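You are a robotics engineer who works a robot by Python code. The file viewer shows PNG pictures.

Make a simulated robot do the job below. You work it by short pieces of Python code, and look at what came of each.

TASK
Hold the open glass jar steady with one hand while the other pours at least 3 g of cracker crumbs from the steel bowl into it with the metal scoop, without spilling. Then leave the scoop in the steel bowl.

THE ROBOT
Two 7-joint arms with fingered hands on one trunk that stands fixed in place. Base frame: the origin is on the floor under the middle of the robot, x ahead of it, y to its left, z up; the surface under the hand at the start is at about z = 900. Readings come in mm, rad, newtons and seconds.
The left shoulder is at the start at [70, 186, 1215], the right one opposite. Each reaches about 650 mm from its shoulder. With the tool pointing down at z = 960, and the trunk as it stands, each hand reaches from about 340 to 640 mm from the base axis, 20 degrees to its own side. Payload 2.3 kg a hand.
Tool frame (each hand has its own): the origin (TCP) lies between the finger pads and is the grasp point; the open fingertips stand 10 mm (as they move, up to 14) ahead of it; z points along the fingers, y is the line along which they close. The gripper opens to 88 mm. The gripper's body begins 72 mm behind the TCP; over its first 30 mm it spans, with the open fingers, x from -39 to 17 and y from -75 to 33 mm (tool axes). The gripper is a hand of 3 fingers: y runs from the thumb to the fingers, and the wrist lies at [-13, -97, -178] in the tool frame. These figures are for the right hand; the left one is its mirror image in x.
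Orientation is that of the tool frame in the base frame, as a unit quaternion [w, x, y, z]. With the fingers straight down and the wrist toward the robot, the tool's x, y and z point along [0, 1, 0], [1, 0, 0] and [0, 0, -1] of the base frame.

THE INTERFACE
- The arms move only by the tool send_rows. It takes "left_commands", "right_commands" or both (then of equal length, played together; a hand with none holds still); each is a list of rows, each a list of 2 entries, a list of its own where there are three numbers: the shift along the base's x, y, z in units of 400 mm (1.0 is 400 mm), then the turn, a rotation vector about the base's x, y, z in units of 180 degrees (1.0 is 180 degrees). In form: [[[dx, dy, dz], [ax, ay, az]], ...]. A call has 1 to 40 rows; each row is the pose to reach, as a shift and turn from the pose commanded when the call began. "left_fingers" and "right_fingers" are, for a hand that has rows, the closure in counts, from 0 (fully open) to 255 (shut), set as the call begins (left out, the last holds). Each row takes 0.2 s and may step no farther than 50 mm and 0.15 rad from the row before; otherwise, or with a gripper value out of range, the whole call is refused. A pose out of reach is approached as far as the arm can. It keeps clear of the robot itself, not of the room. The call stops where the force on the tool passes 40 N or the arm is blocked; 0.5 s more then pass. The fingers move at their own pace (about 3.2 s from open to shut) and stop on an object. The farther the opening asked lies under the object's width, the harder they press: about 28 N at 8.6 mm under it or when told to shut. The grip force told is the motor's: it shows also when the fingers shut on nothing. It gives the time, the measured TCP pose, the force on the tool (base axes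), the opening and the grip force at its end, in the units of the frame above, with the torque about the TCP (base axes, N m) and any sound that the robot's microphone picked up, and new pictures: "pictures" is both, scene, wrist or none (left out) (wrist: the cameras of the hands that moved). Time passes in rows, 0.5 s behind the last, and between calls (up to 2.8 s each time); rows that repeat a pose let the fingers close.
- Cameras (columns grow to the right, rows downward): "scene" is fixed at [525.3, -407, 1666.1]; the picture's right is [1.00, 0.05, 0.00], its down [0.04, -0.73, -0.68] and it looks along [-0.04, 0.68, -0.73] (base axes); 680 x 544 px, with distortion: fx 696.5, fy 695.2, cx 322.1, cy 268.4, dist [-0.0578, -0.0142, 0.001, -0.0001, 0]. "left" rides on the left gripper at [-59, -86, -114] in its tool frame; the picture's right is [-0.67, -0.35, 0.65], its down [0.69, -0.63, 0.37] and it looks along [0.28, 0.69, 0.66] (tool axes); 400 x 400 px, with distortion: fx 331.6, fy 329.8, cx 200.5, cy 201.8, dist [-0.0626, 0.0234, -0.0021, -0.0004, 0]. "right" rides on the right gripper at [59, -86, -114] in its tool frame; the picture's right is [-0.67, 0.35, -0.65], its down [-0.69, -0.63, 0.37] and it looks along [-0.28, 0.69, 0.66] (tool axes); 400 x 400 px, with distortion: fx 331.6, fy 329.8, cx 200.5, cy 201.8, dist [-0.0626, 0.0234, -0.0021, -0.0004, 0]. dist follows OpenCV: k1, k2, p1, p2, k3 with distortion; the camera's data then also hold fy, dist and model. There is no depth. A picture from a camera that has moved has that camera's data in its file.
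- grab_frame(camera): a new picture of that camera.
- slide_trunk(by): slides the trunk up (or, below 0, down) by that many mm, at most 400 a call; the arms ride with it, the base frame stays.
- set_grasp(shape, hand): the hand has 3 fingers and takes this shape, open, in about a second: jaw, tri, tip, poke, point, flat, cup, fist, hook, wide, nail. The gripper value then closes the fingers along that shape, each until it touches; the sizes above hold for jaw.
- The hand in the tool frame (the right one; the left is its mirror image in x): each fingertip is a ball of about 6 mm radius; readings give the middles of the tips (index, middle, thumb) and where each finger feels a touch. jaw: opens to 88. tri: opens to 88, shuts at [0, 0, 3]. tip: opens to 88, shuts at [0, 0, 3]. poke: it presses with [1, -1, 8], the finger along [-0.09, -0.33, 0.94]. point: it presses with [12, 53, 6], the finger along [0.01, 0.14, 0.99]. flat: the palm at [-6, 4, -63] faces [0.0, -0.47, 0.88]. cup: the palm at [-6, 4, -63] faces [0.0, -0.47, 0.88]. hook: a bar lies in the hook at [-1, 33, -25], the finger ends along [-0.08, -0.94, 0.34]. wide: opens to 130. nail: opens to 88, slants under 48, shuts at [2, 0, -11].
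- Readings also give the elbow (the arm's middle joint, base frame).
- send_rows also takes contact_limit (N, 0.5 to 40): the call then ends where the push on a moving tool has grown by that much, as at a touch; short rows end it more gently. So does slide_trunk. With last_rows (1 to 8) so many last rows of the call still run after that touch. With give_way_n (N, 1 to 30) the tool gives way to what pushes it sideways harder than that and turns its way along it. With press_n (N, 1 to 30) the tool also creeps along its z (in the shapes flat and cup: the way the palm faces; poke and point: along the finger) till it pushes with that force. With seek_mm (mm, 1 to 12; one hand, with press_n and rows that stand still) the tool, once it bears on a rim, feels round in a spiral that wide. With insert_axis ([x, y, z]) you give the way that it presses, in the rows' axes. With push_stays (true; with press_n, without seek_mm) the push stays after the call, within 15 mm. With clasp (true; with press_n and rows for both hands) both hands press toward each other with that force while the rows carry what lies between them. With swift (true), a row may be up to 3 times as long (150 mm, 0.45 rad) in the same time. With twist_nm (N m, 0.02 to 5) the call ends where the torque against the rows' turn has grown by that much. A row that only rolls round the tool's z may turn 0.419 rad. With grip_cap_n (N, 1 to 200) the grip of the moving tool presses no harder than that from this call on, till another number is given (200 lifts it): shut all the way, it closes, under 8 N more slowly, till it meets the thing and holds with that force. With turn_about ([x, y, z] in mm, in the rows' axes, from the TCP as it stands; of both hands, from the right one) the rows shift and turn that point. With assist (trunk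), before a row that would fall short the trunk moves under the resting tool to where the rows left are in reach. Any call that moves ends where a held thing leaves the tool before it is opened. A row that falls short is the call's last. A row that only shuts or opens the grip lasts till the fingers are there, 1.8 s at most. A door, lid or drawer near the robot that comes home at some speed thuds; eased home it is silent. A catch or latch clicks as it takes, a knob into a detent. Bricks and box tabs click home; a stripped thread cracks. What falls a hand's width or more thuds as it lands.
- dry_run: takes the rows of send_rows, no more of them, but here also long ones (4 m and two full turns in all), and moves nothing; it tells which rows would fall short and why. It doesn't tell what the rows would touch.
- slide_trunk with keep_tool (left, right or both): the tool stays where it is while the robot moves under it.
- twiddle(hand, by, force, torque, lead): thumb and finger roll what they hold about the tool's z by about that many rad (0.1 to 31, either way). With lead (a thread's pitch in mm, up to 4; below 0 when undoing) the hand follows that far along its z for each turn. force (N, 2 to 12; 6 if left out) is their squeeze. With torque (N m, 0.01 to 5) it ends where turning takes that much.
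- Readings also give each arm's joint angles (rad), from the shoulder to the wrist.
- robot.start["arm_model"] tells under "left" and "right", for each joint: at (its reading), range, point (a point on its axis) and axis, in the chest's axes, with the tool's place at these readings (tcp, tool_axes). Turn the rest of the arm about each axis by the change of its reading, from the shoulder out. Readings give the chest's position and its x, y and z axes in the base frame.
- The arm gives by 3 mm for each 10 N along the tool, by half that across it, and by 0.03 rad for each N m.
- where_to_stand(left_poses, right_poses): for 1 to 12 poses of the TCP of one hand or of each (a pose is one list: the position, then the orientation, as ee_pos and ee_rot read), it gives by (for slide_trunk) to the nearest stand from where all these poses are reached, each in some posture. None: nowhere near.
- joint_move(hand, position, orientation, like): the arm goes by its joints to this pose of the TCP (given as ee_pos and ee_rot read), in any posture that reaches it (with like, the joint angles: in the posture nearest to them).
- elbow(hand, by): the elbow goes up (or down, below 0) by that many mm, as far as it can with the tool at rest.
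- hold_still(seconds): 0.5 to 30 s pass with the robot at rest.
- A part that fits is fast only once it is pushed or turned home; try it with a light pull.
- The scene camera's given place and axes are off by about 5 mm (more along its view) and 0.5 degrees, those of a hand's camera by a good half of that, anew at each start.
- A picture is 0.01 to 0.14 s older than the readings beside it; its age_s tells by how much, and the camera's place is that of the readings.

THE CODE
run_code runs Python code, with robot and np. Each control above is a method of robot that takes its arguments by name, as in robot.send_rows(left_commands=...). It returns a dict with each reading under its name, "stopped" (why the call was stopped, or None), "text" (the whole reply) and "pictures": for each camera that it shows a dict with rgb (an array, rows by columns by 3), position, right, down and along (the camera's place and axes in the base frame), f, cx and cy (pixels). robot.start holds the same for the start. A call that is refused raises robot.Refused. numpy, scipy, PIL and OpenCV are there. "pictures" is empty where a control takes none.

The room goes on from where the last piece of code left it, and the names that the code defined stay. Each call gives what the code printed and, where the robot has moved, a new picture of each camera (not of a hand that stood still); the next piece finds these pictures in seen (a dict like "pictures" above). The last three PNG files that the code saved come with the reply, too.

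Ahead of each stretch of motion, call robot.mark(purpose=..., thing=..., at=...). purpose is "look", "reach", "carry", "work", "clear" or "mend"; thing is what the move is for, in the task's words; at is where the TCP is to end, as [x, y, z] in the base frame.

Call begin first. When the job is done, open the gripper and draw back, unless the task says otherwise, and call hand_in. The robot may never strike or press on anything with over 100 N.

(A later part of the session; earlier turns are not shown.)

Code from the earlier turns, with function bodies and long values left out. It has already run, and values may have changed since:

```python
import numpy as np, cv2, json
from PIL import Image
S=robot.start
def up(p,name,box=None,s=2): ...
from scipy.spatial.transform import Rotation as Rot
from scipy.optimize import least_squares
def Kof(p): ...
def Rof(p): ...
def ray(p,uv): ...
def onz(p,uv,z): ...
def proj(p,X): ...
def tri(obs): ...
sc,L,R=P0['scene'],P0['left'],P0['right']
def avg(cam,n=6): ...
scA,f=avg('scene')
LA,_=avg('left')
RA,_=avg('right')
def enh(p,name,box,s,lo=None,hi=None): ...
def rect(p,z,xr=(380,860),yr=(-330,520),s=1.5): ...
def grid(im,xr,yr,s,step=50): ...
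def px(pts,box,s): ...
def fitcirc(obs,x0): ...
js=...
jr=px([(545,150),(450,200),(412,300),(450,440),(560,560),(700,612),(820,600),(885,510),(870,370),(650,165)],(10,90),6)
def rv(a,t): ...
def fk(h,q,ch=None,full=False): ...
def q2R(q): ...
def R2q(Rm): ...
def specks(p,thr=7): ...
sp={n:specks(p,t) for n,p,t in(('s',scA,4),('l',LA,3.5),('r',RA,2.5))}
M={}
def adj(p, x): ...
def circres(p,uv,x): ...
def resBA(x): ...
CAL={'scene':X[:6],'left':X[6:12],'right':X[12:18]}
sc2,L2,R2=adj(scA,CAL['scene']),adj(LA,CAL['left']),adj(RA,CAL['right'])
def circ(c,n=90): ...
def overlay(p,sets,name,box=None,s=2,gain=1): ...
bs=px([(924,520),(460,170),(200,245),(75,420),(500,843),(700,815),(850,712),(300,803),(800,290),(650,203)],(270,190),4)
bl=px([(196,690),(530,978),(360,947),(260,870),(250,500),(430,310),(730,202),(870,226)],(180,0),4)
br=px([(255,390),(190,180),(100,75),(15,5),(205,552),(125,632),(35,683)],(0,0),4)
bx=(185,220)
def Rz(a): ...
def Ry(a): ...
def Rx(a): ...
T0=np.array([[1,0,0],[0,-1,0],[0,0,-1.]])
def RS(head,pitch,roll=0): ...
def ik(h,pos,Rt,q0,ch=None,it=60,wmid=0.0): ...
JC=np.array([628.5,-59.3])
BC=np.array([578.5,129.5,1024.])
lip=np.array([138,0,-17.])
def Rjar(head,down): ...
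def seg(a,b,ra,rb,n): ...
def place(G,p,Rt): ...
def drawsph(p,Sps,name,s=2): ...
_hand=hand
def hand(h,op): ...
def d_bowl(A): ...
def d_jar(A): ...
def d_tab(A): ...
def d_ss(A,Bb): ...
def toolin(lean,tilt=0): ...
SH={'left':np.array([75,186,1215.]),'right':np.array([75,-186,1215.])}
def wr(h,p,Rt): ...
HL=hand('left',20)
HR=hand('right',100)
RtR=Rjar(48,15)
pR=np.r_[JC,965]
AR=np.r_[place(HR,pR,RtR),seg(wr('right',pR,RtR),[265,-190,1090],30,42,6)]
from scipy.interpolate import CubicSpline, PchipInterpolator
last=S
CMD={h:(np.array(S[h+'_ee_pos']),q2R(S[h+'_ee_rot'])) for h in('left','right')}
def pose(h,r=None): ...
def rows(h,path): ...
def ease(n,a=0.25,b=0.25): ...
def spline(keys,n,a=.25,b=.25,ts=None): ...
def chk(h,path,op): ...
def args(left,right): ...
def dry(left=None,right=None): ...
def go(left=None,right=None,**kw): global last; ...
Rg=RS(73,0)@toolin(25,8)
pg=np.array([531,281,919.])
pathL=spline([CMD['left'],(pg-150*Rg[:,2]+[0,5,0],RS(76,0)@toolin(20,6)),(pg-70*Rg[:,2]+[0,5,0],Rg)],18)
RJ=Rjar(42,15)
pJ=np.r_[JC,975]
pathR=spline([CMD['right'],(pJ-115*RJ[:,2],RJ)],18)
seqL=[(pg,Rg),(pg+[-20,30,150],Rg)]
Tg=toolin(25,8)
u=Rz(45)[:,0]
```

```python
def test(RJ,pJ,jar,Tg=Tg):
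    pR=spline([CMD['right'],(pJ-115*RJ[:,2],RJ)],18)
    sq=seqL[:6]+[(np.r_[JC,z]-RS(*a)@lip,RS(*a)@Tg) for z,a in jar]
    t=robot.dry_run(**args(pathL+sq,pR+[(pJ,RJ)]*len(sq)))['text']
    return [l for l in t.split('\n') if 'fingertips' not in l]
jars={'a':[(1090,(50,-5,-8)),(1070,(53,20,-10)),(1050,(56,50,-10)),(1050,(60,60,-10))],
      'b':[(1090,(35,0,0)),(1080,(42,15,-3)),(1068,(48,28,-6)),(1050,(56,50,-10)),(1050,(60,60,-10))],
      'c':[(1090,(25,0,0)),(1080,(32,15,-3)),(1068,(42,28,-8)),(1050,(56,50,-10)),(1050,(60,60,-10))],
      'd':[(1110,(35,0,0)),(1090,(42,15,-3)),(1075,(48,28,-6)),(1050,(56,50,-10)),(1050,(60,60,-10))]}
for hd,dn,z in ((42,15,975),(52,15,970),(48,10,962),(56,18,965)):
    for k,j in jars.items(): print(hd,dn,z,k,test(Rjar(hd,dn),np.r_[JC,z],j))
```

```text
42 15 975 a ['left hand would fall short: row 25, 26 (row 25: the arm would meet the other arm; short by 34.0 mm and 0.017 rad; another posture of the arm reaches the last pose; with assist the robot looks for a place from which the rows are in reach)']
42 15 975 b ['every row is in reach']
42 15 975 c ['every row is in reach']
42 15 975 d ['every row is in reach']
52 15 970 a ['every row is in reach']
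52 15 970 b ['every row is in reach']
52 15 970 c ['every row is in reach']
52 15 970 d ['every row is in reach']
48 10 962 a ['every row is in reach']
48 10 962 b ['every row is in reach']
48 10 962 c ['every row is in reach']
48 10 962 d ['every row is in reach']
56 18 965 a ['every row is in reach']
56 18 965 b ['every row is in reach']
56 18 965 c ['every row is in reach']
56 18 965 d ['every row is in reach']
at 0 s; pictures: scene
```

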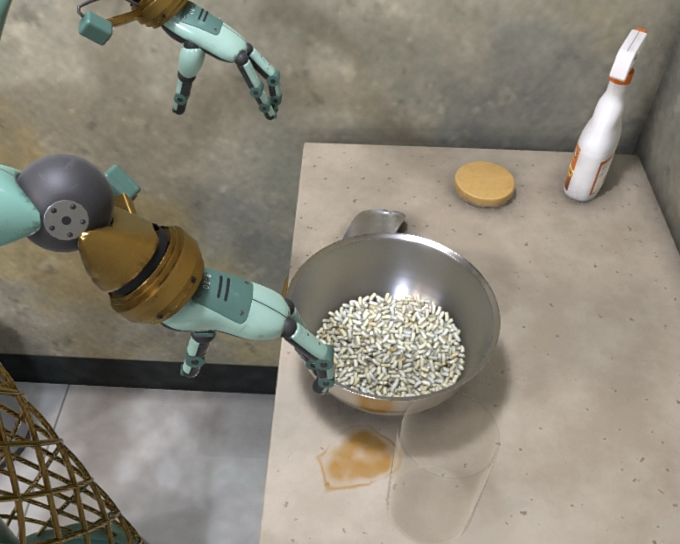

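```python
RJ=Rjar(50,13); pJ=np.r_[JC,968]
pathL=spline([CMD['left'],(pg-160*Rg[:,2]+[-5,12,0],RS(76,0)@toolin(20,6)),(pg-70*Rg[:,2]+[0,14,0],Rg)],18)
pathR=spline([CMD['right'],(pJ-105*RJ[:,2],RJ)],18)
chk('left',pathL,60); chk('right',pathR,130)
robot.mark(purpose='reach',thing='glass jar',at=pathR[-1][0].tolist())
r=robot.set_grasp(shape='wide',hand='right'); print(r['right_fingertips'],r['right_ee_pos'],r['left_ee_pos'])
robot.mark(purpose='reach',thing='metal scoop and glass jar',at=pathL[-1][0].tolist())
go(pathL,pathR,left_fingers=135,right_fingers=0)
for h in CMD: print(h,pose(h)[0]-CMD[h][0],np.degrees(Rot.from_matrix(pose(h)[1]@CMD[h][1].T).as_rotvec()))
```

```text
left bowl 19 jar 294 tab 57 step 23 0.050 reach 323
right bowl 109 jar 60 tab 71 step 19 0.110 reach 359
[[5.1, 69.5, -11.5], [-9.1, 70.1, -9.7], [-0.8, -69.8, -12.0]] [456.8, -107.9, 1228.4] [386.6, 217.9, 1240.5]
clock: 5.8
left_ee_pos: [499.1, 293.1, 982.7]
left_ee_rot: [0.132, 0.773, 0.593, 0.182]
left_wrist_force: [0.3, 0.2, 0.1]
left_wrist_torque: [0.03, 0.01, -0.01]
left_gripper_width: 40.9
left_gripper_force: 0.0
left_shape: jaw
left_fingertips: [[-4.1, 27.5, 2.8], [9.8, 27.1, 2.5], [-0.3, -27.8, 3.7]]
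left_joint angles: [1.592, 1.255, 1.054, 1.742, -0.038, 0.302, -1.602]
left_elbow: [160.5, 395.8, 1207.3]
right_ee_pos: [561.5, -138.0, 992.1]
right_ee_rot: [-0.264, 0.71, 0.329, 0.564]
right_wrist_force: [0.9, 1.0, 0.0]
right_wrist_torque: [0.0, 0.01, 0.01]
right_gripper_width: 129.4
right_gripper_force: 0.0
right_shape: wide
right_fingertips: [[5.1, 71.1, -12.0], [-8.7, 71.2, -11.6], [1.0, -71.2, -12.7]]
right_joint angles: [1.627, 0.415, 0.407, 1.47, -0.536, 1.03, 1.143]
right_elbow: [285.4, -270.2, 1206.8]
left joints allow a turn about the tool's z of: [1.745, -3.316]
right joints allow a turn about the tool's z of: [2.094, -1.047]
trunk travel left (down, up): [-773.0, 67.0]
chest position: [5.6, 2.2, 1216.4]
chest axes: [[1.0, 0.0, -0.005], [0.0, 1.0, -0.0013], [0.005, 0.0013, 1.0]]
left [-1.04 -1.15  0.88] [-0.03  0.18  0.2 ]
right [-1.24 -0.33  0.48] [ 0.16  0.15 -0.1 ]
at 6 s; pictures: scene, right, left
```

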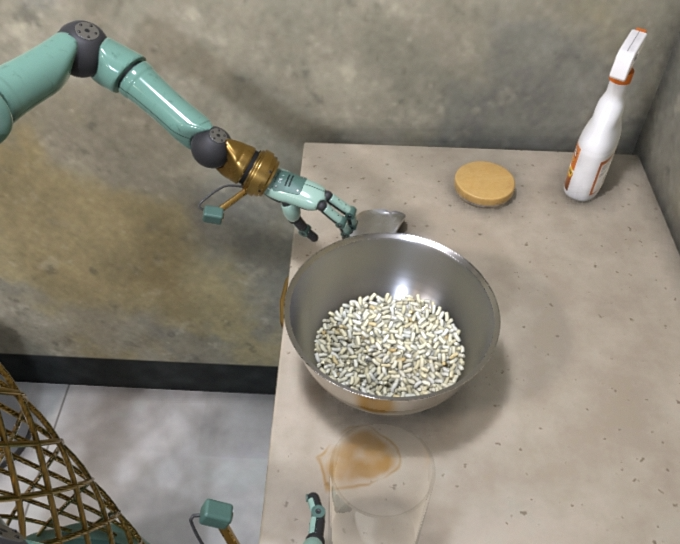

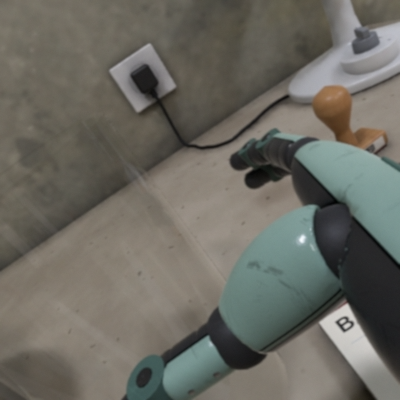

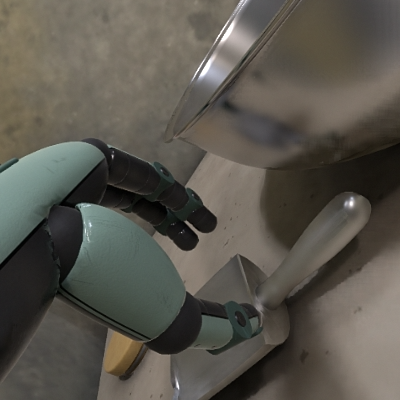

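```python
def cams(names=('scene','left','right'),n=6):
    return [adj(avg(c,n)[0],CAL[c]) for c in names]
s3,l3,r3=cams()
enh(s3,'s.png',(290,394,460,544),6,90,200)
enh(r3,'r.png',(0,0,400,400),3,60,180)
enh(l3,'l.png',(150,160,400,400),5,20,200)
```

```text
at 6 s; pictures: s.png, r.png, l.png
```

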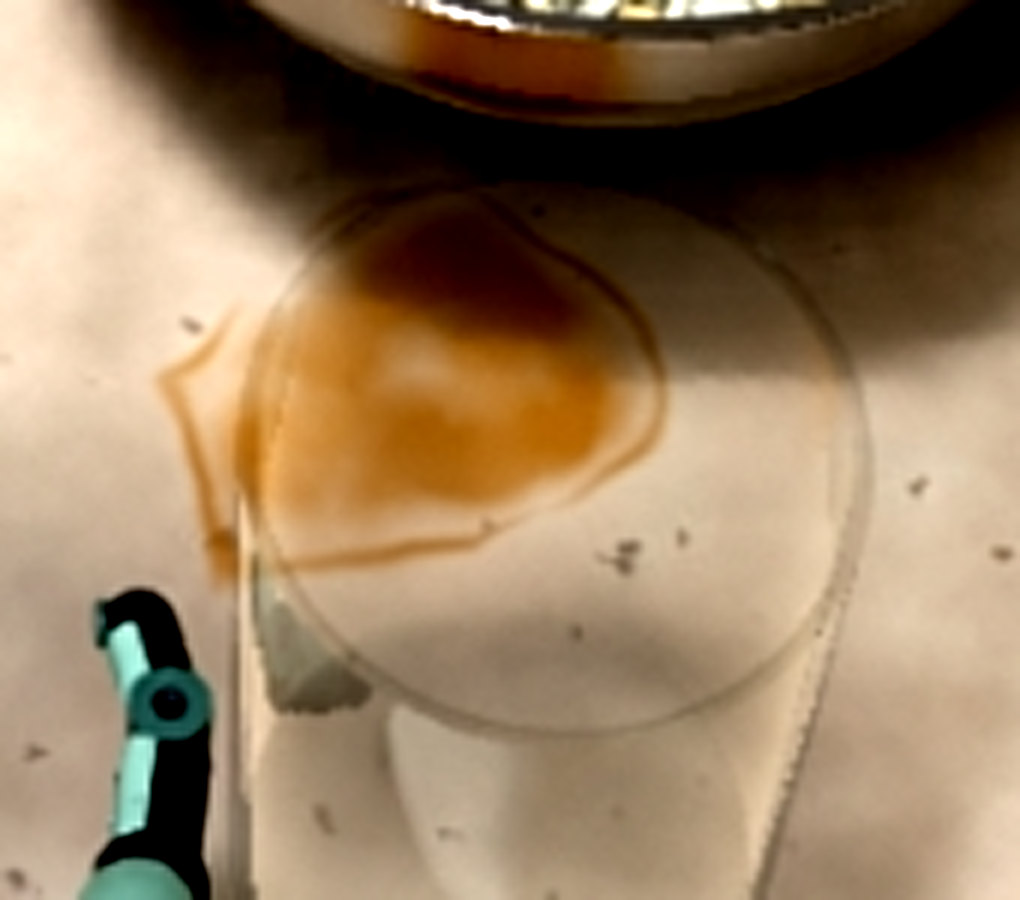

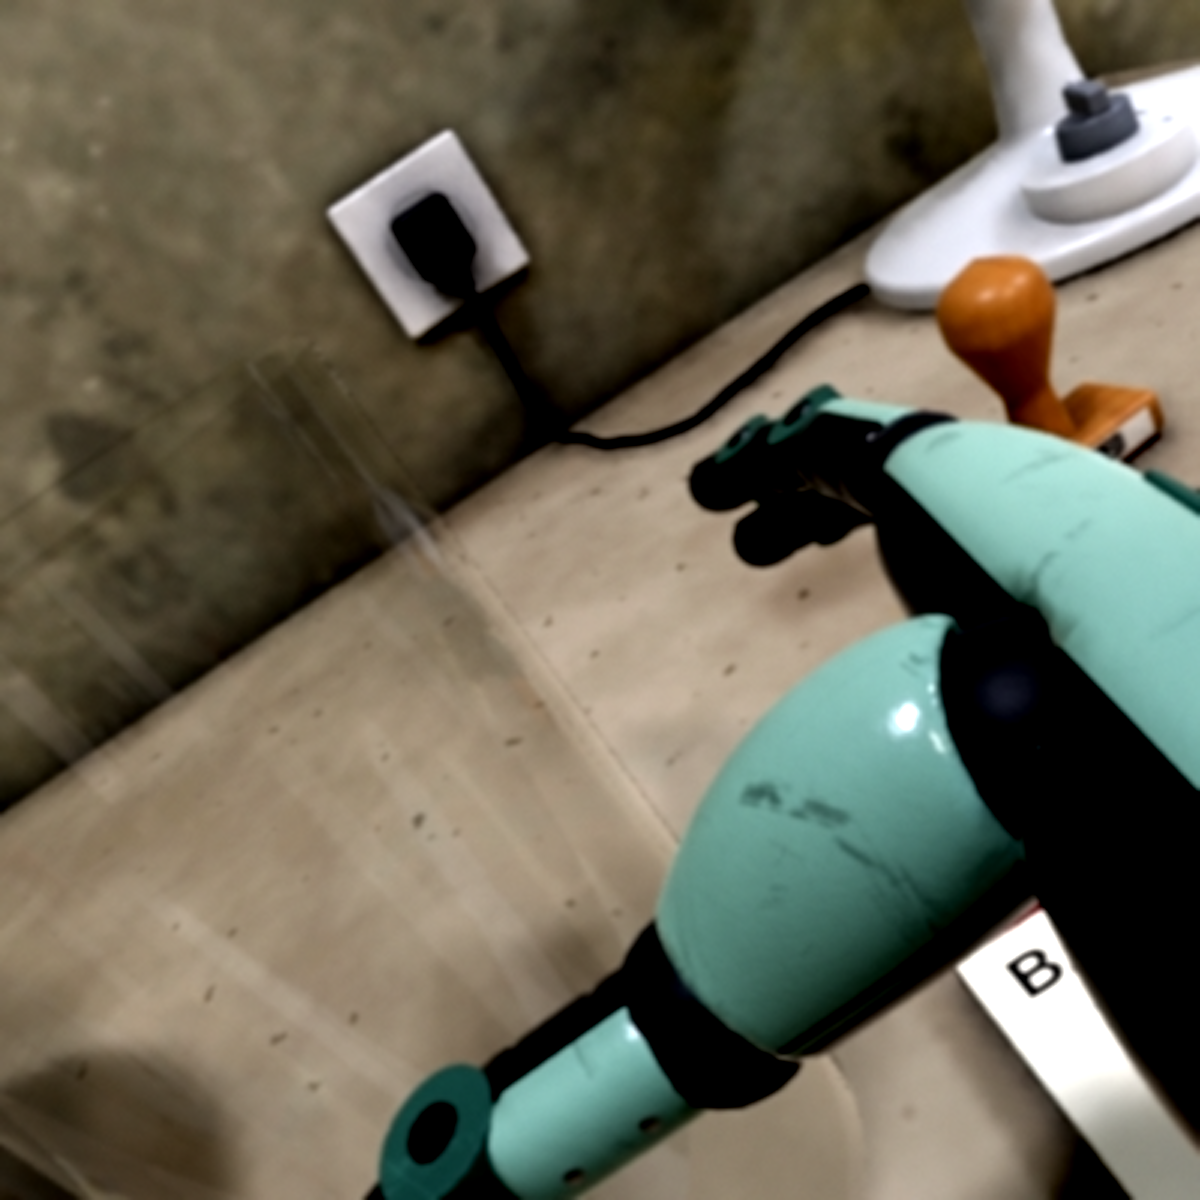

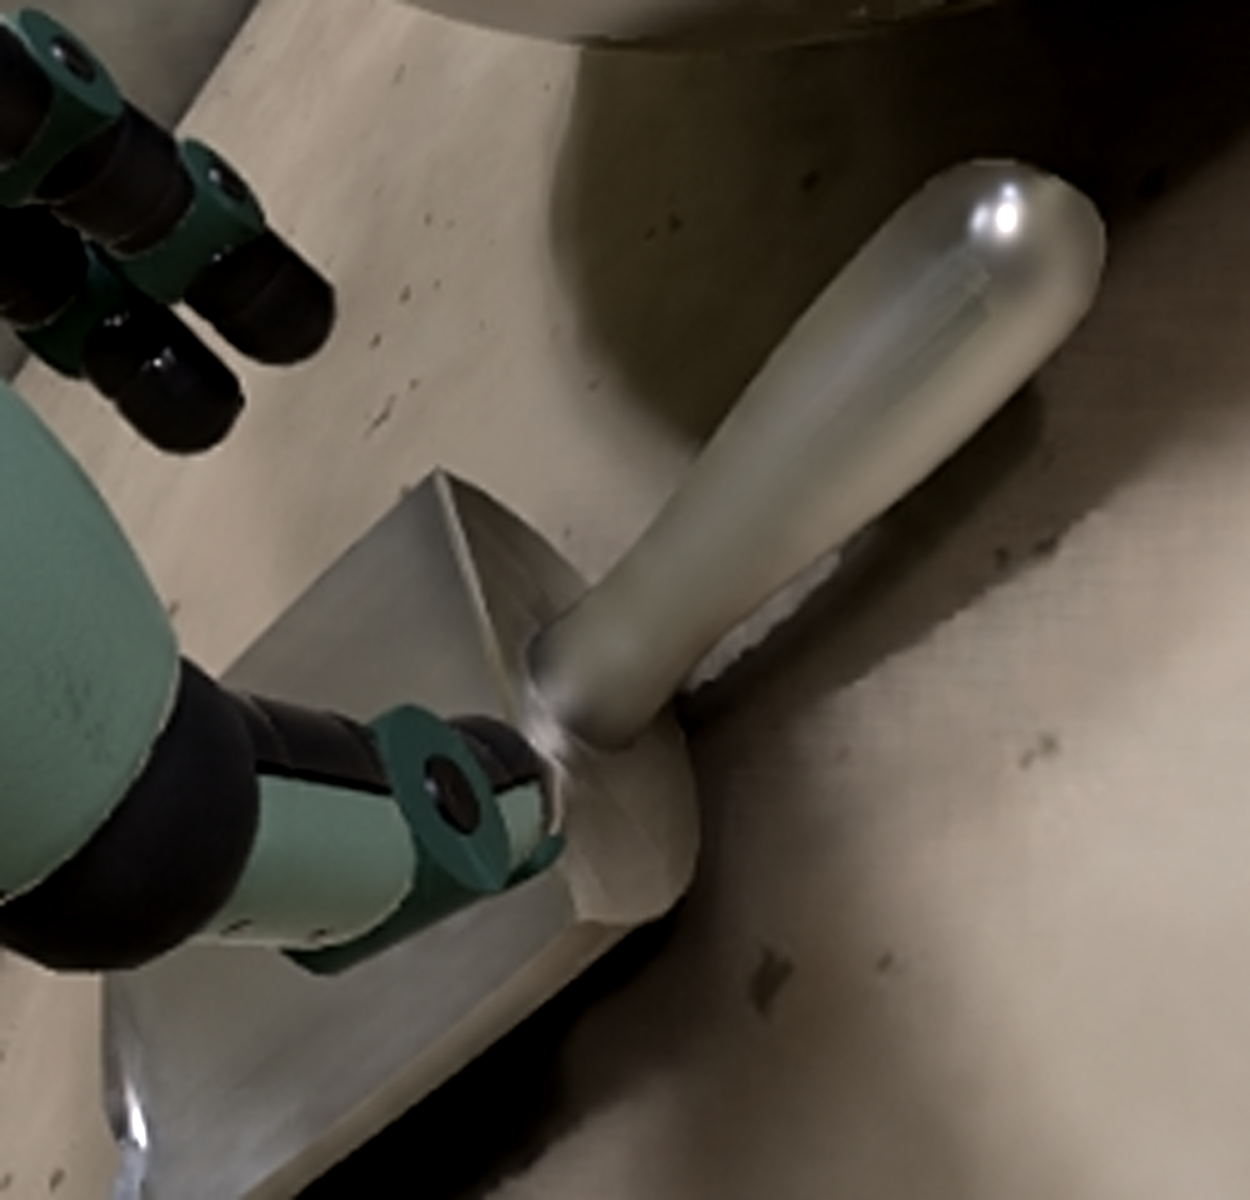

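```python
js3=px([(874,480),(850,355),(760,250),(600,187),(400,200),(290,295),(245,420),(290,590),(400,690),(570,737),(720,700),(830,600)],(290,394),6)
for z in (1058,1061,1064,1067):
    r=least_squares(lambda x:circres(s3,js3,[x[0],x[1],z,x[2]]),[570,-90,48]); print(z,r.x,r.fun.std())
def sil(p,uv,c):
    d=ray(p,uv); o=p['position']; t=((c-o[:2])@d[:,:2].T)/(d[:,:2]**2).sum(1); X=o+t[:,None]*d
    return np.linalg.norm(X[:,:2]-c,axis=1),X[:,2]
a=px([(236,520),(240,700),(250,880),(850,580),(800,770),(760,890)],(290,394),6)
b=px([(312,345),(470,565),(670,845),(0,1100),(100,1190)],(0,0),3)
r=least_squares(lambda x:np.r_[sil(s3,a,x[:2])[0]-x[2],sil(r3,b[:3],x[:2])[0]-x[2]],[570,-90,50]);print(r.x,r.fun,sil(r3,b,r.x[:2]))
bx3=(150,160)
for n,u0,u3 in (('c1',(570,248),(438,467)),('c2',(683,617),(580,920)),('ball',(1028,283),(1005,258)),('root',(645,425),(585,682))):
    print(n,tri([(L2,px([u0],bx,8)[0]),(l3,px([u3],bx3,5)[0])]))
print('speck',tri([(L2,px([(768,622)],bx,8)[0]),(l3,px([(770,975)],bx3,5)[0])]),tri([(L2,px([(965,538)],bx,8)[0]),(l3,px([(1042,748)],bx3,5)[0])]))
```

```text
1058 [562.93 -96.57  49.04] 0.8704030769974652
1061 [562.72 -98.1   48.8 ] 0.8661363813675066
1064 [562.52 -99.63  48.56] 0.8618696857375656
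1067 [ 562.31 -101.15   48.32] 0.8576029901076144
[ 562.54 -100.68   48.42] [ 1.74  0.46 -2.18  0.23  0.5  -0.71  0.32  0.15 -0.51] (array([48.74, 48.57, 47.91, 43.2 , 45.  ]), array([1064.16, 1028.  ,  966.84, 1016.82,  998.9 ]))
c1 (array([574.46, 298.26, 935.76]), [array([-0.1,  0.1]), array([ 0.3, -0.2])])
c2 (array([508.56, 322.44, 921.75]), [array([-0.,  0.]), array([ 0.1, -0.1])])
ball (array([515.35, 235.42, 922.18]), [array([-0., -0.]), array([ 0.1, -0. ])])
root (array([547.76, 310.33, 913.22]), [array([ 0.8, -0.6]), array([-1.7,  1.5])])
speck (array([510.2 , 318.87, 894.15]), [array([-0.1,  0.1]), array([ 0.3, -0.3])]) (array([498.91, 277.88, 894.09]), [array([ 0.1, -0.1]), array([-0.3,  0.2])])
at 6 s; pictures: none, as the robot has not moved
```

```python
xr,yr=(420,760),(170,480)
def st(a,lo=40,hi=180): return np.clip((a.astype(float)-lo)/(hi-lo)*255,0,255).astype(np.uint8)
a=grid(st(rect(L2,900,xr,yr,2.5)),xr,yr,2.5);b=grid(st(rect(l3,900,xr,yr,2.5)),xr,yr,2.5)
Image.fromarray(np.hstack([a,b])).save('l.png')
for h,pp,rr,nm in (('left',l3,last,'a.png'),('left',L2,S,'b.png')):
    p,Rm=pose(h,rr); print('cam in tool',Rm.T@(pp['position']-p))
    drawsph(pp,[np.c_[np.array(rr[h+'_fingertips'])@Rm.T+p,[6,6,6]]],nm,3)
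```

```text
cam in tool [ -59.48  -88.16 -113.67]
cam in tool [ -58.25  -85.73 -113.04]
at 6 s; pictures: l.png, a.png, b.png
```

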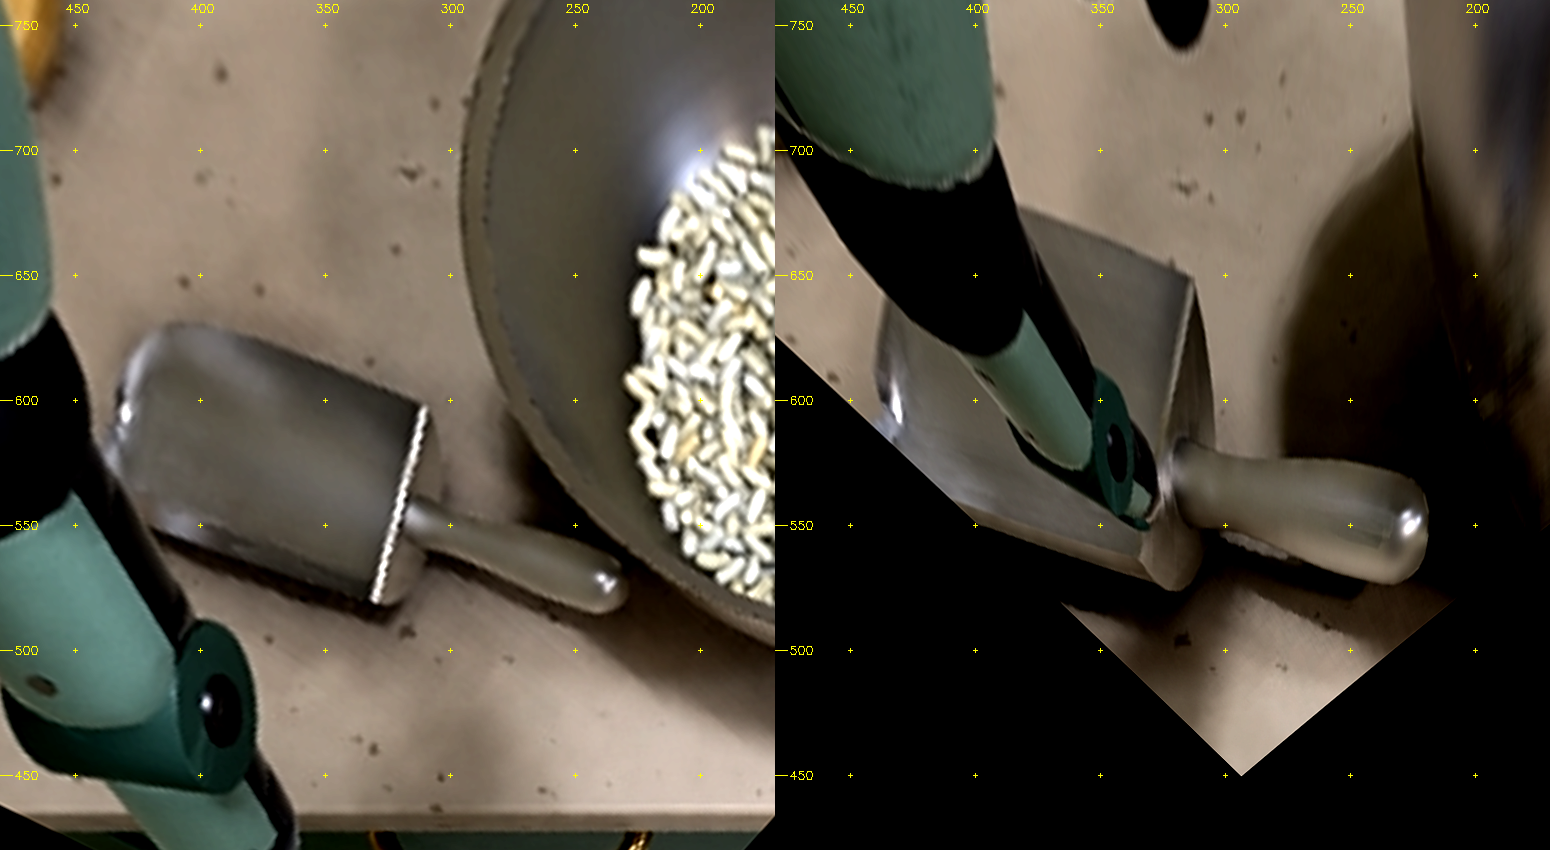

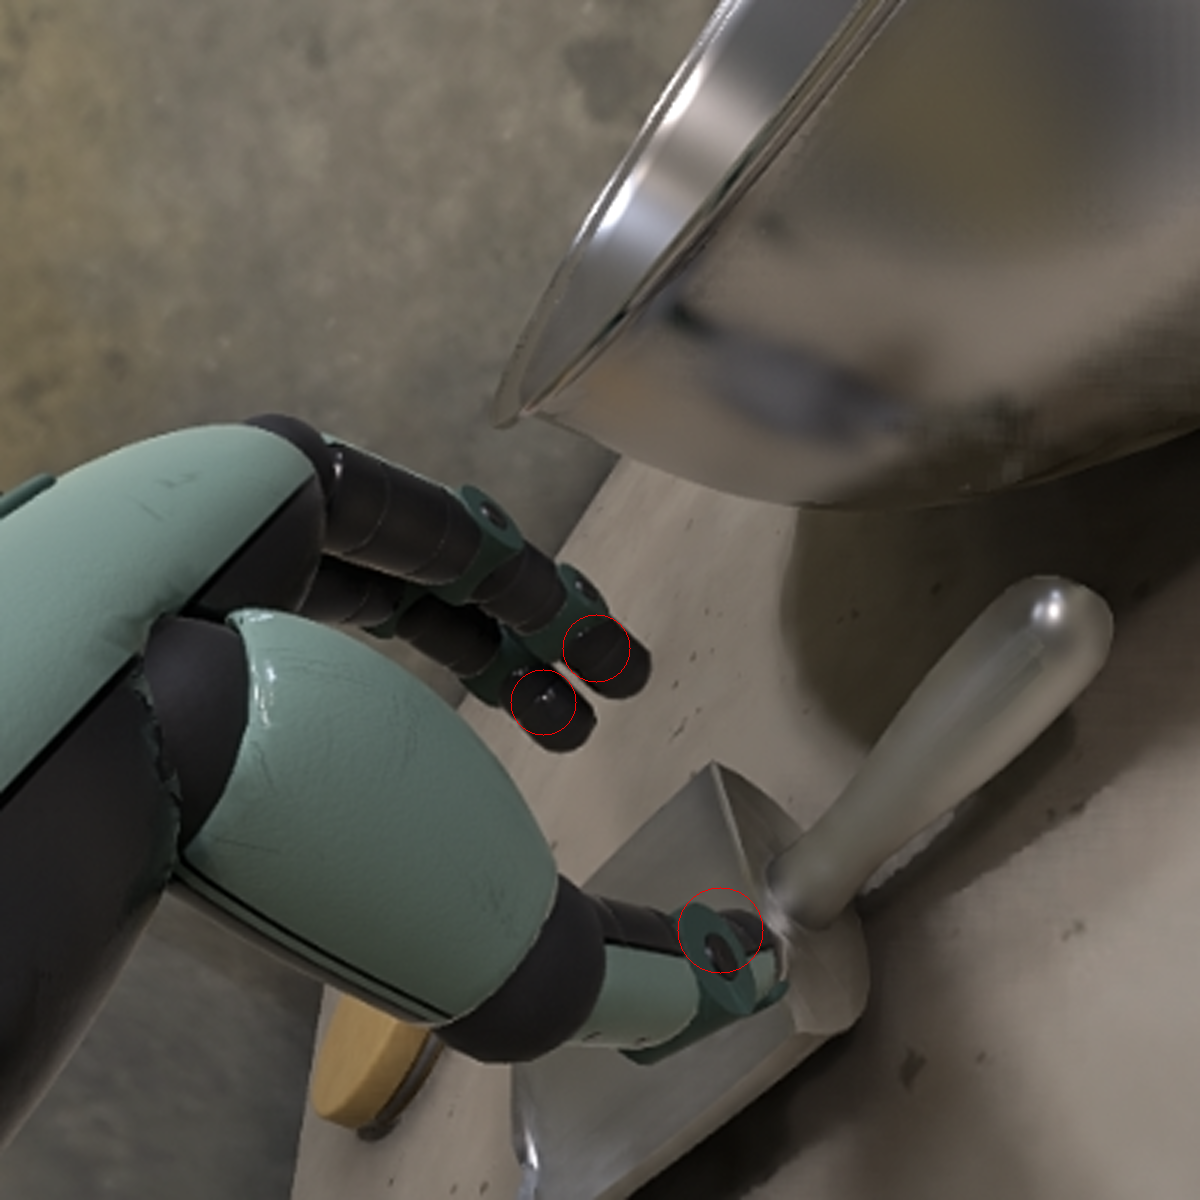

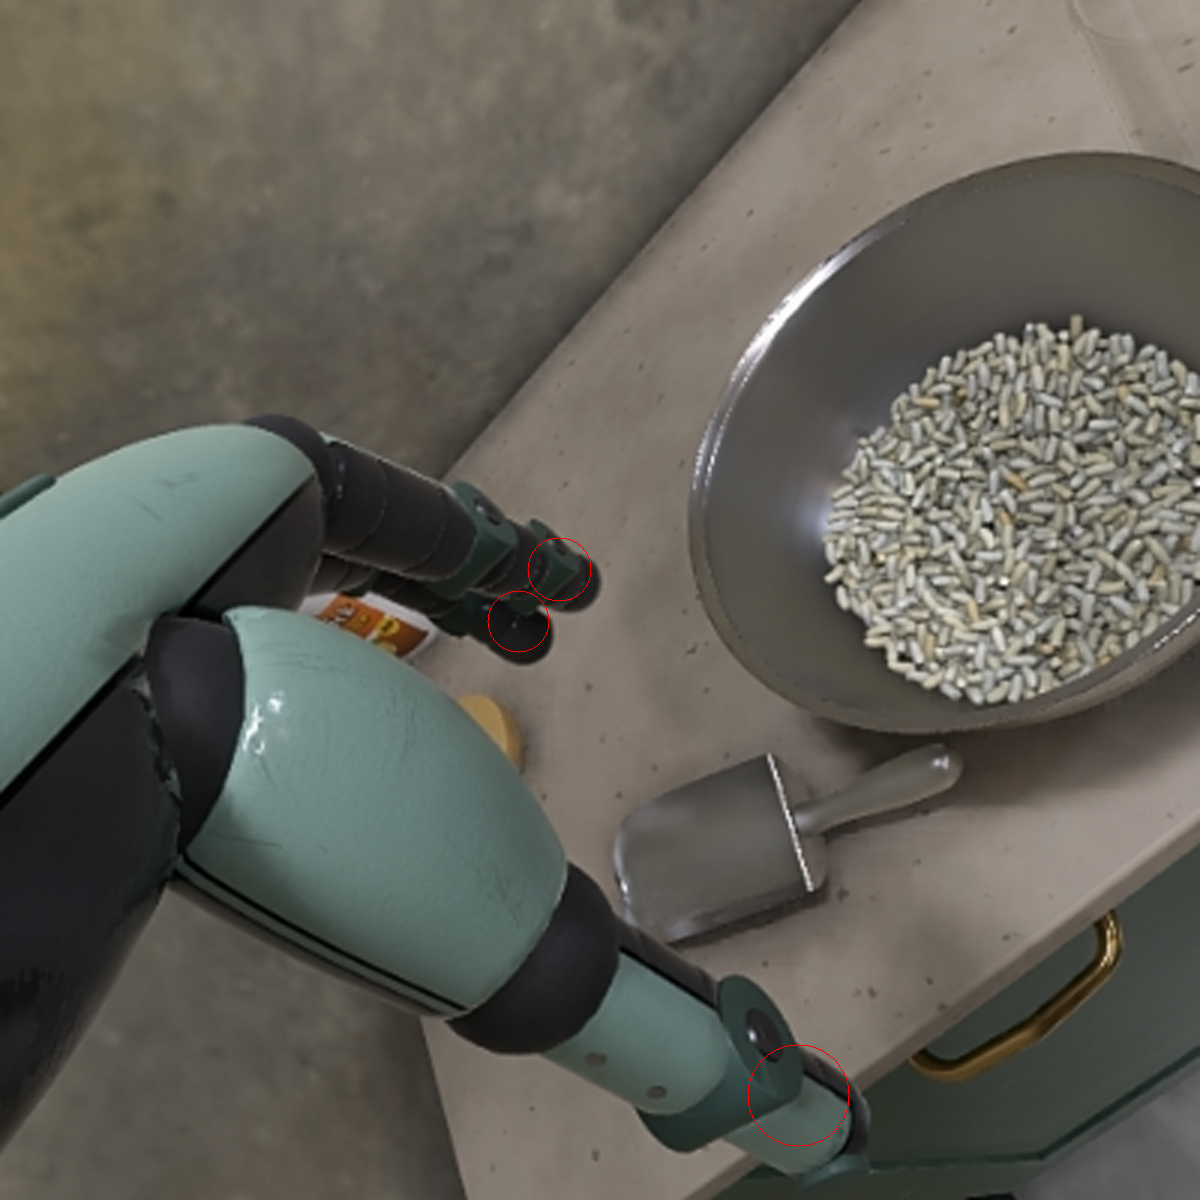

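```python
l3raw=avg('left')[0]; r3raw=avg('right')[0]
for h,pp,rr in (('left',L,S),('left',LA,S),('left',seen['left'],last),('left',l3raw,last),('right',R,S),('right',r3raw,last)):
    p,Rm=pose(h,rr); print(h,Rm.T@(pp['position']-p),np.round(Rof(pp)@Rm,4).tolist())
def unrect(p,pts,off=0):
    pts=np.array(pts,float); return proj(p,np.c_[760-pts[:,1]/2.5,480-(pts[:,0]-off)/2.5,np.full(len(pts),900)])
m0=unrect(L2,[(408,631),(509,659),(409,173),(434,103),(466,103),(221,73),(370,361),(440,653)])
m3=unrect(l3,[(1183,640),(1283,667),(1184,188),(1209,118),(1241,117),(997,89),(1144,372),(1214,661)],775)
keep=[0,1,2,3,4,7]; m0,m3=m0[keep],m3[keep]
def resBA2(x):
    C={'s':adj(sc,x[:6]),'l':adj(L,x[6:12]+x[19:25]),'r':adj(R,x[12:18])}; z=x[18]; c3=adj(l3raw,x[6:12]+x[25:31])
    r=[x[:3]/[4,4,6],x[3:6]/0.006,x[6:9]/2.2,x[9:12]/0.004,x[12:15]/2.4,x[15:18]/0.005,[(z-900)/1.0],x[19:22]/.8,x[22:25]/.002,x[25:28]/.8,x[28:31]/.002]
    for n in 'lr':
        i,j=np.array(M[n]).T
        r.append(((onz(C[n],sp[n][i],z)-onz(C['s'],sp['s'][j],z))[:,:2]/0.6).ravel())
    r.append(((onz(C['l'],m0,z)-onz(c3,m3,z))[:,:2]/0.5).ravel())
    return np.concatenate(r)
ba=least_squares(resBA2,np.r_[np.zeros(18),900,np.zeros(12)]); X=ba.x
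for i in (0,6,12,19,25): print(X[i:i+3],np.degrees(X[i+3:i+6]))
print(X[18],ba.fun[-12:])
CAL={'scene':X[:6],'left':X[6:12],'right':X[12:18]}
sc2,L2,R2=adj(scA,CAL['scene']),adj(LA,CAL['left']+X[19:25]),adj(RA,CAL['right'])
l3=adj(l3raw,CAL['left']+X[25:31]); s3=adj(avg('scene')[0],CAL['scene']); r3=adj(r3raw,CAL['right'])
Q={}
for n,u0,u3 in (('c1',(570,248),(438,467)),('c2',(683,617),(580,920)),('ball',(1028,283),(1005,258))):
    Q[n],e=tri([(L2,px([u0],bx,8)[0]),(l3,px([u3],bx3,5)[0])]); print(n,Q[n],e)
# handle silhouette -> axis and radius profile
h0=px([(650,385),(700,372),(770,338),(850,292),(940,245),(1010,226),(660,467),(720,458),(800,428),(900,393),(990,358),(1055,328)],bx,8)
h3=px([(545,630),(600,582),(660,510),(740,400),(830,290),(920,188),(632,742),(680,690),(750,615),(850,537),(960,440),(1075,320)],bx3,5)
def hres(x,out=False):
    A=np.array([x[0],308,x[1]]);E=np.array([x[2],235,x[3]]);u=(E-A)/np.linalg.norm(E-A);r=[]
    for p,uv in((L2,h0),(l3,h3)):
        for d in ray(p,uv):
            n=np.cross(u,d);dist=abs((p['position']-A)@n)/np.linalg.norm(n)
            t=np.linalg.lstsq(np.c_[u,-d],p['position']-A,rcond=None)[0][0]
            r.append((t,dist) if out else dist-np.interp(t,[0,12,25,40,55,80],x[4:]))
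    return np.array(r)
r=least_squares(hres,[540,922,513,928,8,7,8,10,11,11]); print(r.x,r.fun.std()); HX=r.x
print(fitcirc([(sc2,js),(R2,jr)],[628,-59,1063,49])[0], fitcirc([(sc2,bs),(L2,bl),(R2,br)],[577,127,1030,127])[0])
print('cam in tool',pose('left')[1].T@(l3['position']-pose('left')[0]),CMD['left'][1].T@(l3['position']-CMD['left'][0]))
```

```text
left [ -58.3  -84.3 -113.8] [[-0.6703, -0.3503, 0.6542], [0.6857, -0.6293, 0.3656], [0.2836, 0.6937, 0.6621]]
left [ -58.3  -84.3 -113.8] [[-0.6703, -0.3503, 0.6542], [0.6857, -0.6293, 0.3656], [0.2836, 0.6937, 0.6621]]
left [ -59.52  -86.73 -114.43] [[-0.6686, -0.3499, 0.6562], [0.6864, -0.6297, 0.3638], [0.2859, 0.6937, 0.6611]]
left [ -59.52  -86.73 -114.43] [[-0.6686, -0.3499, 0.6562], [0.6864, -0.6297, 0.3638], [0.2859, 0.6937, 0.6611]]
right [  58.17  -87.43 -115.42] [[-0.6716, 0.3462, -0.6551], [-0.6842, -0.6295, 0.3684], [-0.2847, 0.6956, 0.6596]]
right [  57.73  -85.84 -116.34] [[-0.6694, 0.3493, -0.6557], [-0.6864, -0.6285, 0.3658], [-0.2843, 0.6948, 0.6605]]
[-3.44 -1.25 -2.41] [ 0.02 -0.11 -0.1 ]
[0.05 0.89 0.05] [ 0.13 -0.03 -0.07]
[-0.18 -2.21  2.52] [ 0.19 -0.02  0.43]
[ 0.33  0.57 -0.4 ] [ 0.05 -0.04 -0.  ]
[-0.32 -0.45  0.41] [-0.01  0.03 -0.02]
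899.7123204550464 [ 0.49  0.04 -0.03  0.07  0.78 -0.15  0.03  0.06 -0.74  0.35 -0.1  -0.5 ]
c1 [571.64 297.97 939.04] [array([-0.,  0.]), array([ 0.1, -0.1])]
c2 [505.83 321.35 926.19] [array([ 0.1, -0.2]), array([-0.3,  0.4])]
ball [513.09 235.96 925.89] [array([-0.2,  0. ]), array([ 0.6, -0.3])]
[540.86 918.87 512.88 927.29   8.03   7.92   8.11   9.25  10.83   9.85] 0.5998803319561529
[ 628.2   -58.76 1063.79   48.25] [ 578.38  130.38 1023.16  129.78]
cam in tool [ -58.91  -86.6  -114.16] [ -60.46  -86.24 -115.69]
at 6 s; pictures: none, as the robot has not moved
```

```python
a=px([(236,520),(240,700),(250,880),(850,580),(800,770),(760,890)],(290,394),6)
b=px([(312,345),(470,565),(670,845)],(0,0),3)
r=least_squares(lambda x:np.r_[sil(s3,a,x[:2])[0]-x[2],sil(r3,b,x[:2])[0]-x[2]],[570,-90,50]);print(r.x)
r=least_squares(lambda x:circres(s3,js3,[x[0],x[1],1063.8,x[2]]),[570,-90,48]); print(r.x)
JC=np.array([563,-99.3]); BC=np.array([578.4,130.2,1023.5])
hA=np.array([540.9,308,919.3]);hE=np.array([513,235.3,926.7]);hu=(hE-hA)/np.linalg.norm(hE-hA)
Rg=RS(69.3,0)@toolin(21,4); pg=hA+28*hu+1*Rg[:,2]; print(pg)
RS0=RS(69.8,0,-10.4); Tg=RS0.T@Rg
RJ=Rjar(54,13); pJ=np.r_[JC,966]+2*RJ[:,2]
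n=12
pathL=spline([CMD['left'],(pg-30*Rg[:,2]+[0,2,0],Rg),(pg,Rg)],n,.2,.5)
yR=CMD['right'][1][:,1]
pathR=spline([CMD['right'],(pJ-21*RJ[:,2]+5*RJ[:,1]+[0,0,5],Rjar(52,13)),(pJ,RJ)],n,.2,.5)
chk('left',pathL,34);chk('right',pathR,130)
print([round(d_jar(place(hand('right',130),*k))) for k in pathR],{k:round(d_jar(place(v,pJ,RJ))) for k,v in hand('right',130).items()})
seqL=[(pg+[-20,30,150],Rg)]
u=Rz(35)[:,0]
for lp,Rs in ((BC+[0,0,0],RS(35,40)),(BC-47*u+[0,0,-101],RS(35,54)),(BC+79*u+[0,0,-79],RS(35,20)),(BC+79*u+[0,0,60],RS(30,-10)),(np.r_[JC,1095],RS(20,-5,0)),(np.r_[JC,1075],RS(30,20,-3)),(np.r_[JC,1060],RS(40,35,-6)),(np.r_[JC,1050],RS(48,50,-8)),(np.r_[JC,1050],RS(56,60,-10))):
    seqL.append((lp-Rs@lip,Rs@Tg))
print([round(np.linalg.norm(wr('left',*k)-SH['left'])) for k in seqL])
dry(pathL+seqL,pathR+[(pJ,RJ)]*len(seqL))
```

```text
[ 562.56 -100.56   48.29]
[562.66 -99.13  48.5 ]
[531.27 281.92 921.02]
left bowl 16 jar 306 tab 3 step 9 0.033 reach 383
right bowl 86 jar 3 tab 45 step 7 0.009 reach 379
[5, 7, 10, 12, 13, 12, 10, 8, 6, 4, 4, 3] {'wrist': 90, 'flange': 65, 'palm': 7, 'fing': 4, 'thumb': 3, 'cam': 73}
[344, 441, 452, 446, 363, 374, 416, 426, 430, 420]
left hand would fall short: row 15, 16 (row 15: the arm is stretched; short by 51.0 mm and 0.157 rad; another posture of the arm reaches the last pose; with assist the robot looks for a place from which the rows are in reach)
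left fingertips at the last pose, as now bent (base frame): [[552.0, -156.0, 1186.0], [556.0, -149.0, 1174.0], [502.0, -138.0, 1172.0]]
right fingertips at the last pose, as now bent (base frame): [[613.0, -150.0, 973.0], [612.0, -152.0, 960.0], [497.0, -68.0, 970.0]]
at 6 s; pictures: scene
```

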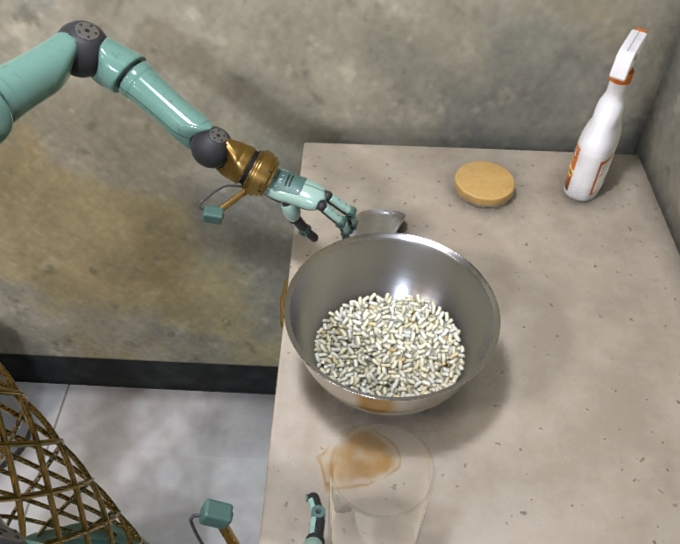

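```python
for hd,ro in ((50,0),(50,-6),(60,0),(60,-6),(70,0)):
    seqL=[(pg+[-20,30,150],Rg)]
    u=Rz(hd)[:,0]
    for lp,Rs in ((BC+[0,0,0],RS(hd,40,ro)),(BC-47*u+[0,0,-101],RS(hd,54,ro)),(BC+[0,0,-113],RS(hd,42,ro)),(BC+79*u+[0,0,-79],RS(hd,18,ro)),(BC+79*u+[0,0,60],RS(hd-20,-10)),(np.r_[JC,1095],RS(20,-5,0)),(np.r_[JC,1075],RS(30,20,-3)),(np.r_[JC,1060],RS(40,35,-6)),(np.r_[JC,1050],RS(48,50,-8)),(np.r_[JC,1050],RS(56,60,-10))):
        seqL.append((lp-Rs@lip,Rs@Tg))
    print(hd,ro,[round(np.linalg.norm(wr('left',*k)-SH['left'])) for k in seqL],[round(d_bowl(place(HL,*k))) for k in seqL],[round(d_ss(place(HL,*k),place(HR,pJ,RJ))) for k in seqL])
    print(robot.dry_run(**args(pathL+seqL,pathR+[(pJ,RJ)]*len(seqL)))['text'].split('\n')[0])
```

```text
50 0 [344, 413, 424, 425, 413, 350, 374, 416, 426, 430, 420] [63, 90, 7, 18, 57, 58, 179, 201, 189, 172, 163] [368, 181, 111, 110, 141, 188, 13, 56, 81, 104, 124]
every row is in reach
50 -6 [344, 393, 405, 409, 400, 350, 374, 416, 426, 430, 420] [63, 88, 6, 17, 45, 58, 179, 201, 189, 172, 163] [368, 183, 113, 113, 143, 188, 13, 56, 81, 104, 124]
every row is in reach
60 0 [344, 398, 408, 409, 399, 335, 374, 416, 426, 430, 420] [63, 90, 7, 18, 57, 58, 179, 201, 189, 172, 163] [368, 179, 105, 106, 141, 179, 13, 56, 81, 104, 124]
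every row is in reach
60 -6 [344, 377, 389, 392, 385, 335, 374, 416, 426, 430, 420] [63, 88, 6, 17, 45, 58, 179, 201, 189, 172, 163] [368, 180, 107, 108, 142, 179, 13, 56, 81, 104, 124]
every row is in reach
70 0 [344, 387, 396, 397, 389, 328, 374, 416, 426, 430, 420] [63, 90, 7, 18, 57, 58, 179, 201, 189, 172, 163] [368, 176, 102, 107, 143, 171, 13, 56, 81, 104, 124]
every row is in reach
at 6 s; pictures: scene
```

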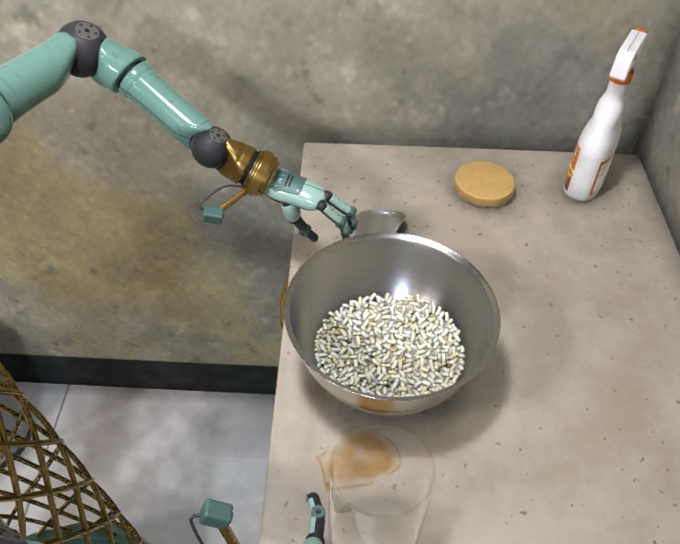

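```python
robot.mark(purpose='reach',thing='metal scoop and glass jar',at=pg.tolist())
go(pathL,pathR,left_fingers=160,right_fingers=0,contact_limit=3)
def err():
    for h in CMD: print(h,pose(h)[0]-CMD[h][0],np.degrees(Rot.from_matrix(pose(h)[1]@CMD[h][1].T).as_rotvec()))
err()
```

```text
clock: 9.3
left_ee_pos: [528.5, 282.2, 921.4]
left_ee_rot: [0.13, 0.805, 0.564, 0.131]
left_wrist_force: [-0.4, 0.0, -0.2]
left_wrist_torque: [0.01, 0.0, -0.01]
left_gripper_width: 30.9
left_gripper_force: 0.0
left_shape: jaw
left_fingertips: [[-4.2, 22.0, 3.6], [9.0, 22.2, 2.8], [0.4, -22.3, 3.5]]
left_joint angles: [1.25, 1.016, 1.318, 1.297, -0.086, 0.016, -1.585]
left_elbow: [203.5, 369.0, 1165.2]
right_ee_pos: [562.7, -98.9, 965.0]
right_ee_rot: [-0.28, 0.698, 0.355, 0.555]
right_wrist_force: [-0.7, -0.4, 0.7]
right_wrist_torque: [0.02, 0.0, 0.02]
right_gripper_width: 129.4
right_gripper_force: 0.1
right_shape: wide
right_fingertips: [[5.1, 71.1, -12.0], [-8.7, 71.2, -11.6], [1.0, -71.2, -12.7]]
right_joint angles: [1.499, 0.298, 0.443, 1.307, -0.55, 1.009, 1.162]
right_elbow: [289.1, -243.3, 1178.7]
left joints allow a turn about the tool's z of: [0.698, -2.443]
right joints allow a turn about the tool's z of: [1.92, -0.698]
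trunk travel left (down, up): [-773.0, 67.0]
chest position: [6.6, 2.6, 1215.9]
chest axes: [[1.0, 0.0, -0.0056], [0.0, 1.0, -0.0015], [0.0056, 0.0015, 1.0]]
left [-2.77  0.28  0.38] [-0.02  0.1  -0.02]
right [-1.45 -1.18 -0.55] [-0.2  -0.08 -0.23]
at 9 s; pictures: scene, right, left
```

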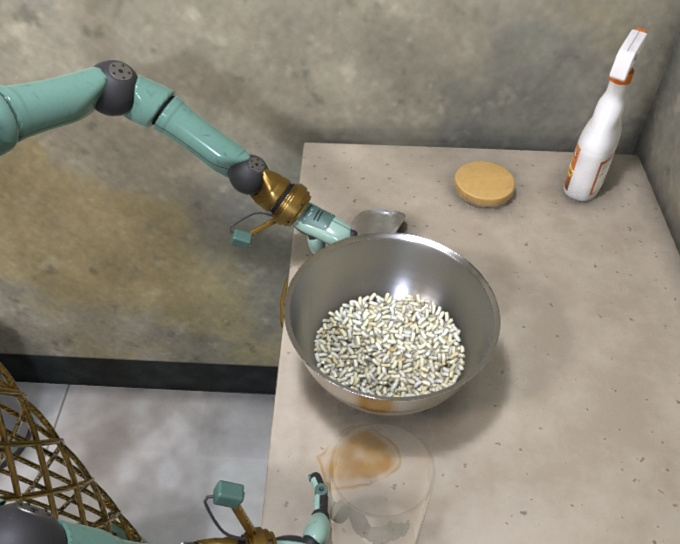

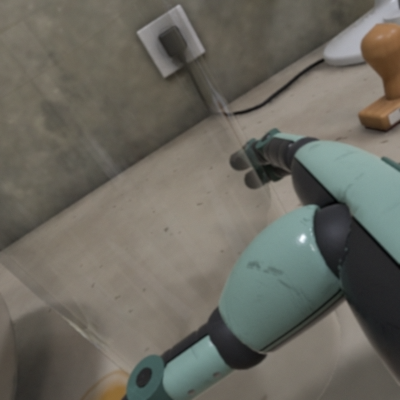

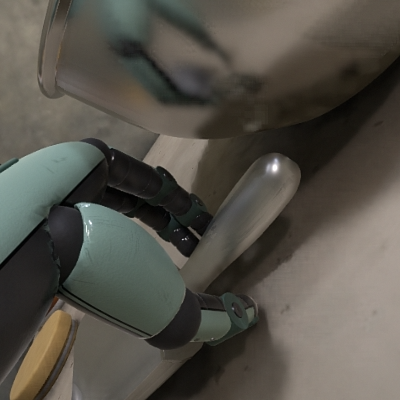

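```python
s4,l4,r4=cams()
p,Rm=pose('left')
print('cam in tool',Rm.T@(l4['position']-p))
hs=np.array([np.r_[hA+t*hu,np.interp(t,[0,12,25,40,55,80],HX[4:])] for t in (0,14,28,42,56,70,78)])
drawsph(l4,[np.c_[np.array(last['left_fingertips'])@Rm.T+p,[6,6,6]],hs,np.array([np.r_[Q['c2'],1]])],'l.png',3)
print((hs[:,:3]-p)@Rm)
overlay(r4,[circ([*JC,z,49],60) for z in (900,940,980,1020,1063.5)],'r.png',s=3,gain=1.3)
p,Rm=pose('right'); print(Rm.T@(np.r_[JC,966]-p))
```

```text
cam in tool [ -59.06  -85.36 -113.26]
[[ 28.25   1.57   4.8 ]
 [ 14.44   1.97   2.58]
 [  0.62   2.38   0.36]
 [-13.2    2.78  -1.85]
 [-27.01   3.19  -4.07]
 [-40.83   3.59  -6.29]
 [-48.73   3.82  -7.56]]
[ 0.94  0.48 -0.37]
at 9 s; pictures: l.png, r.png
```

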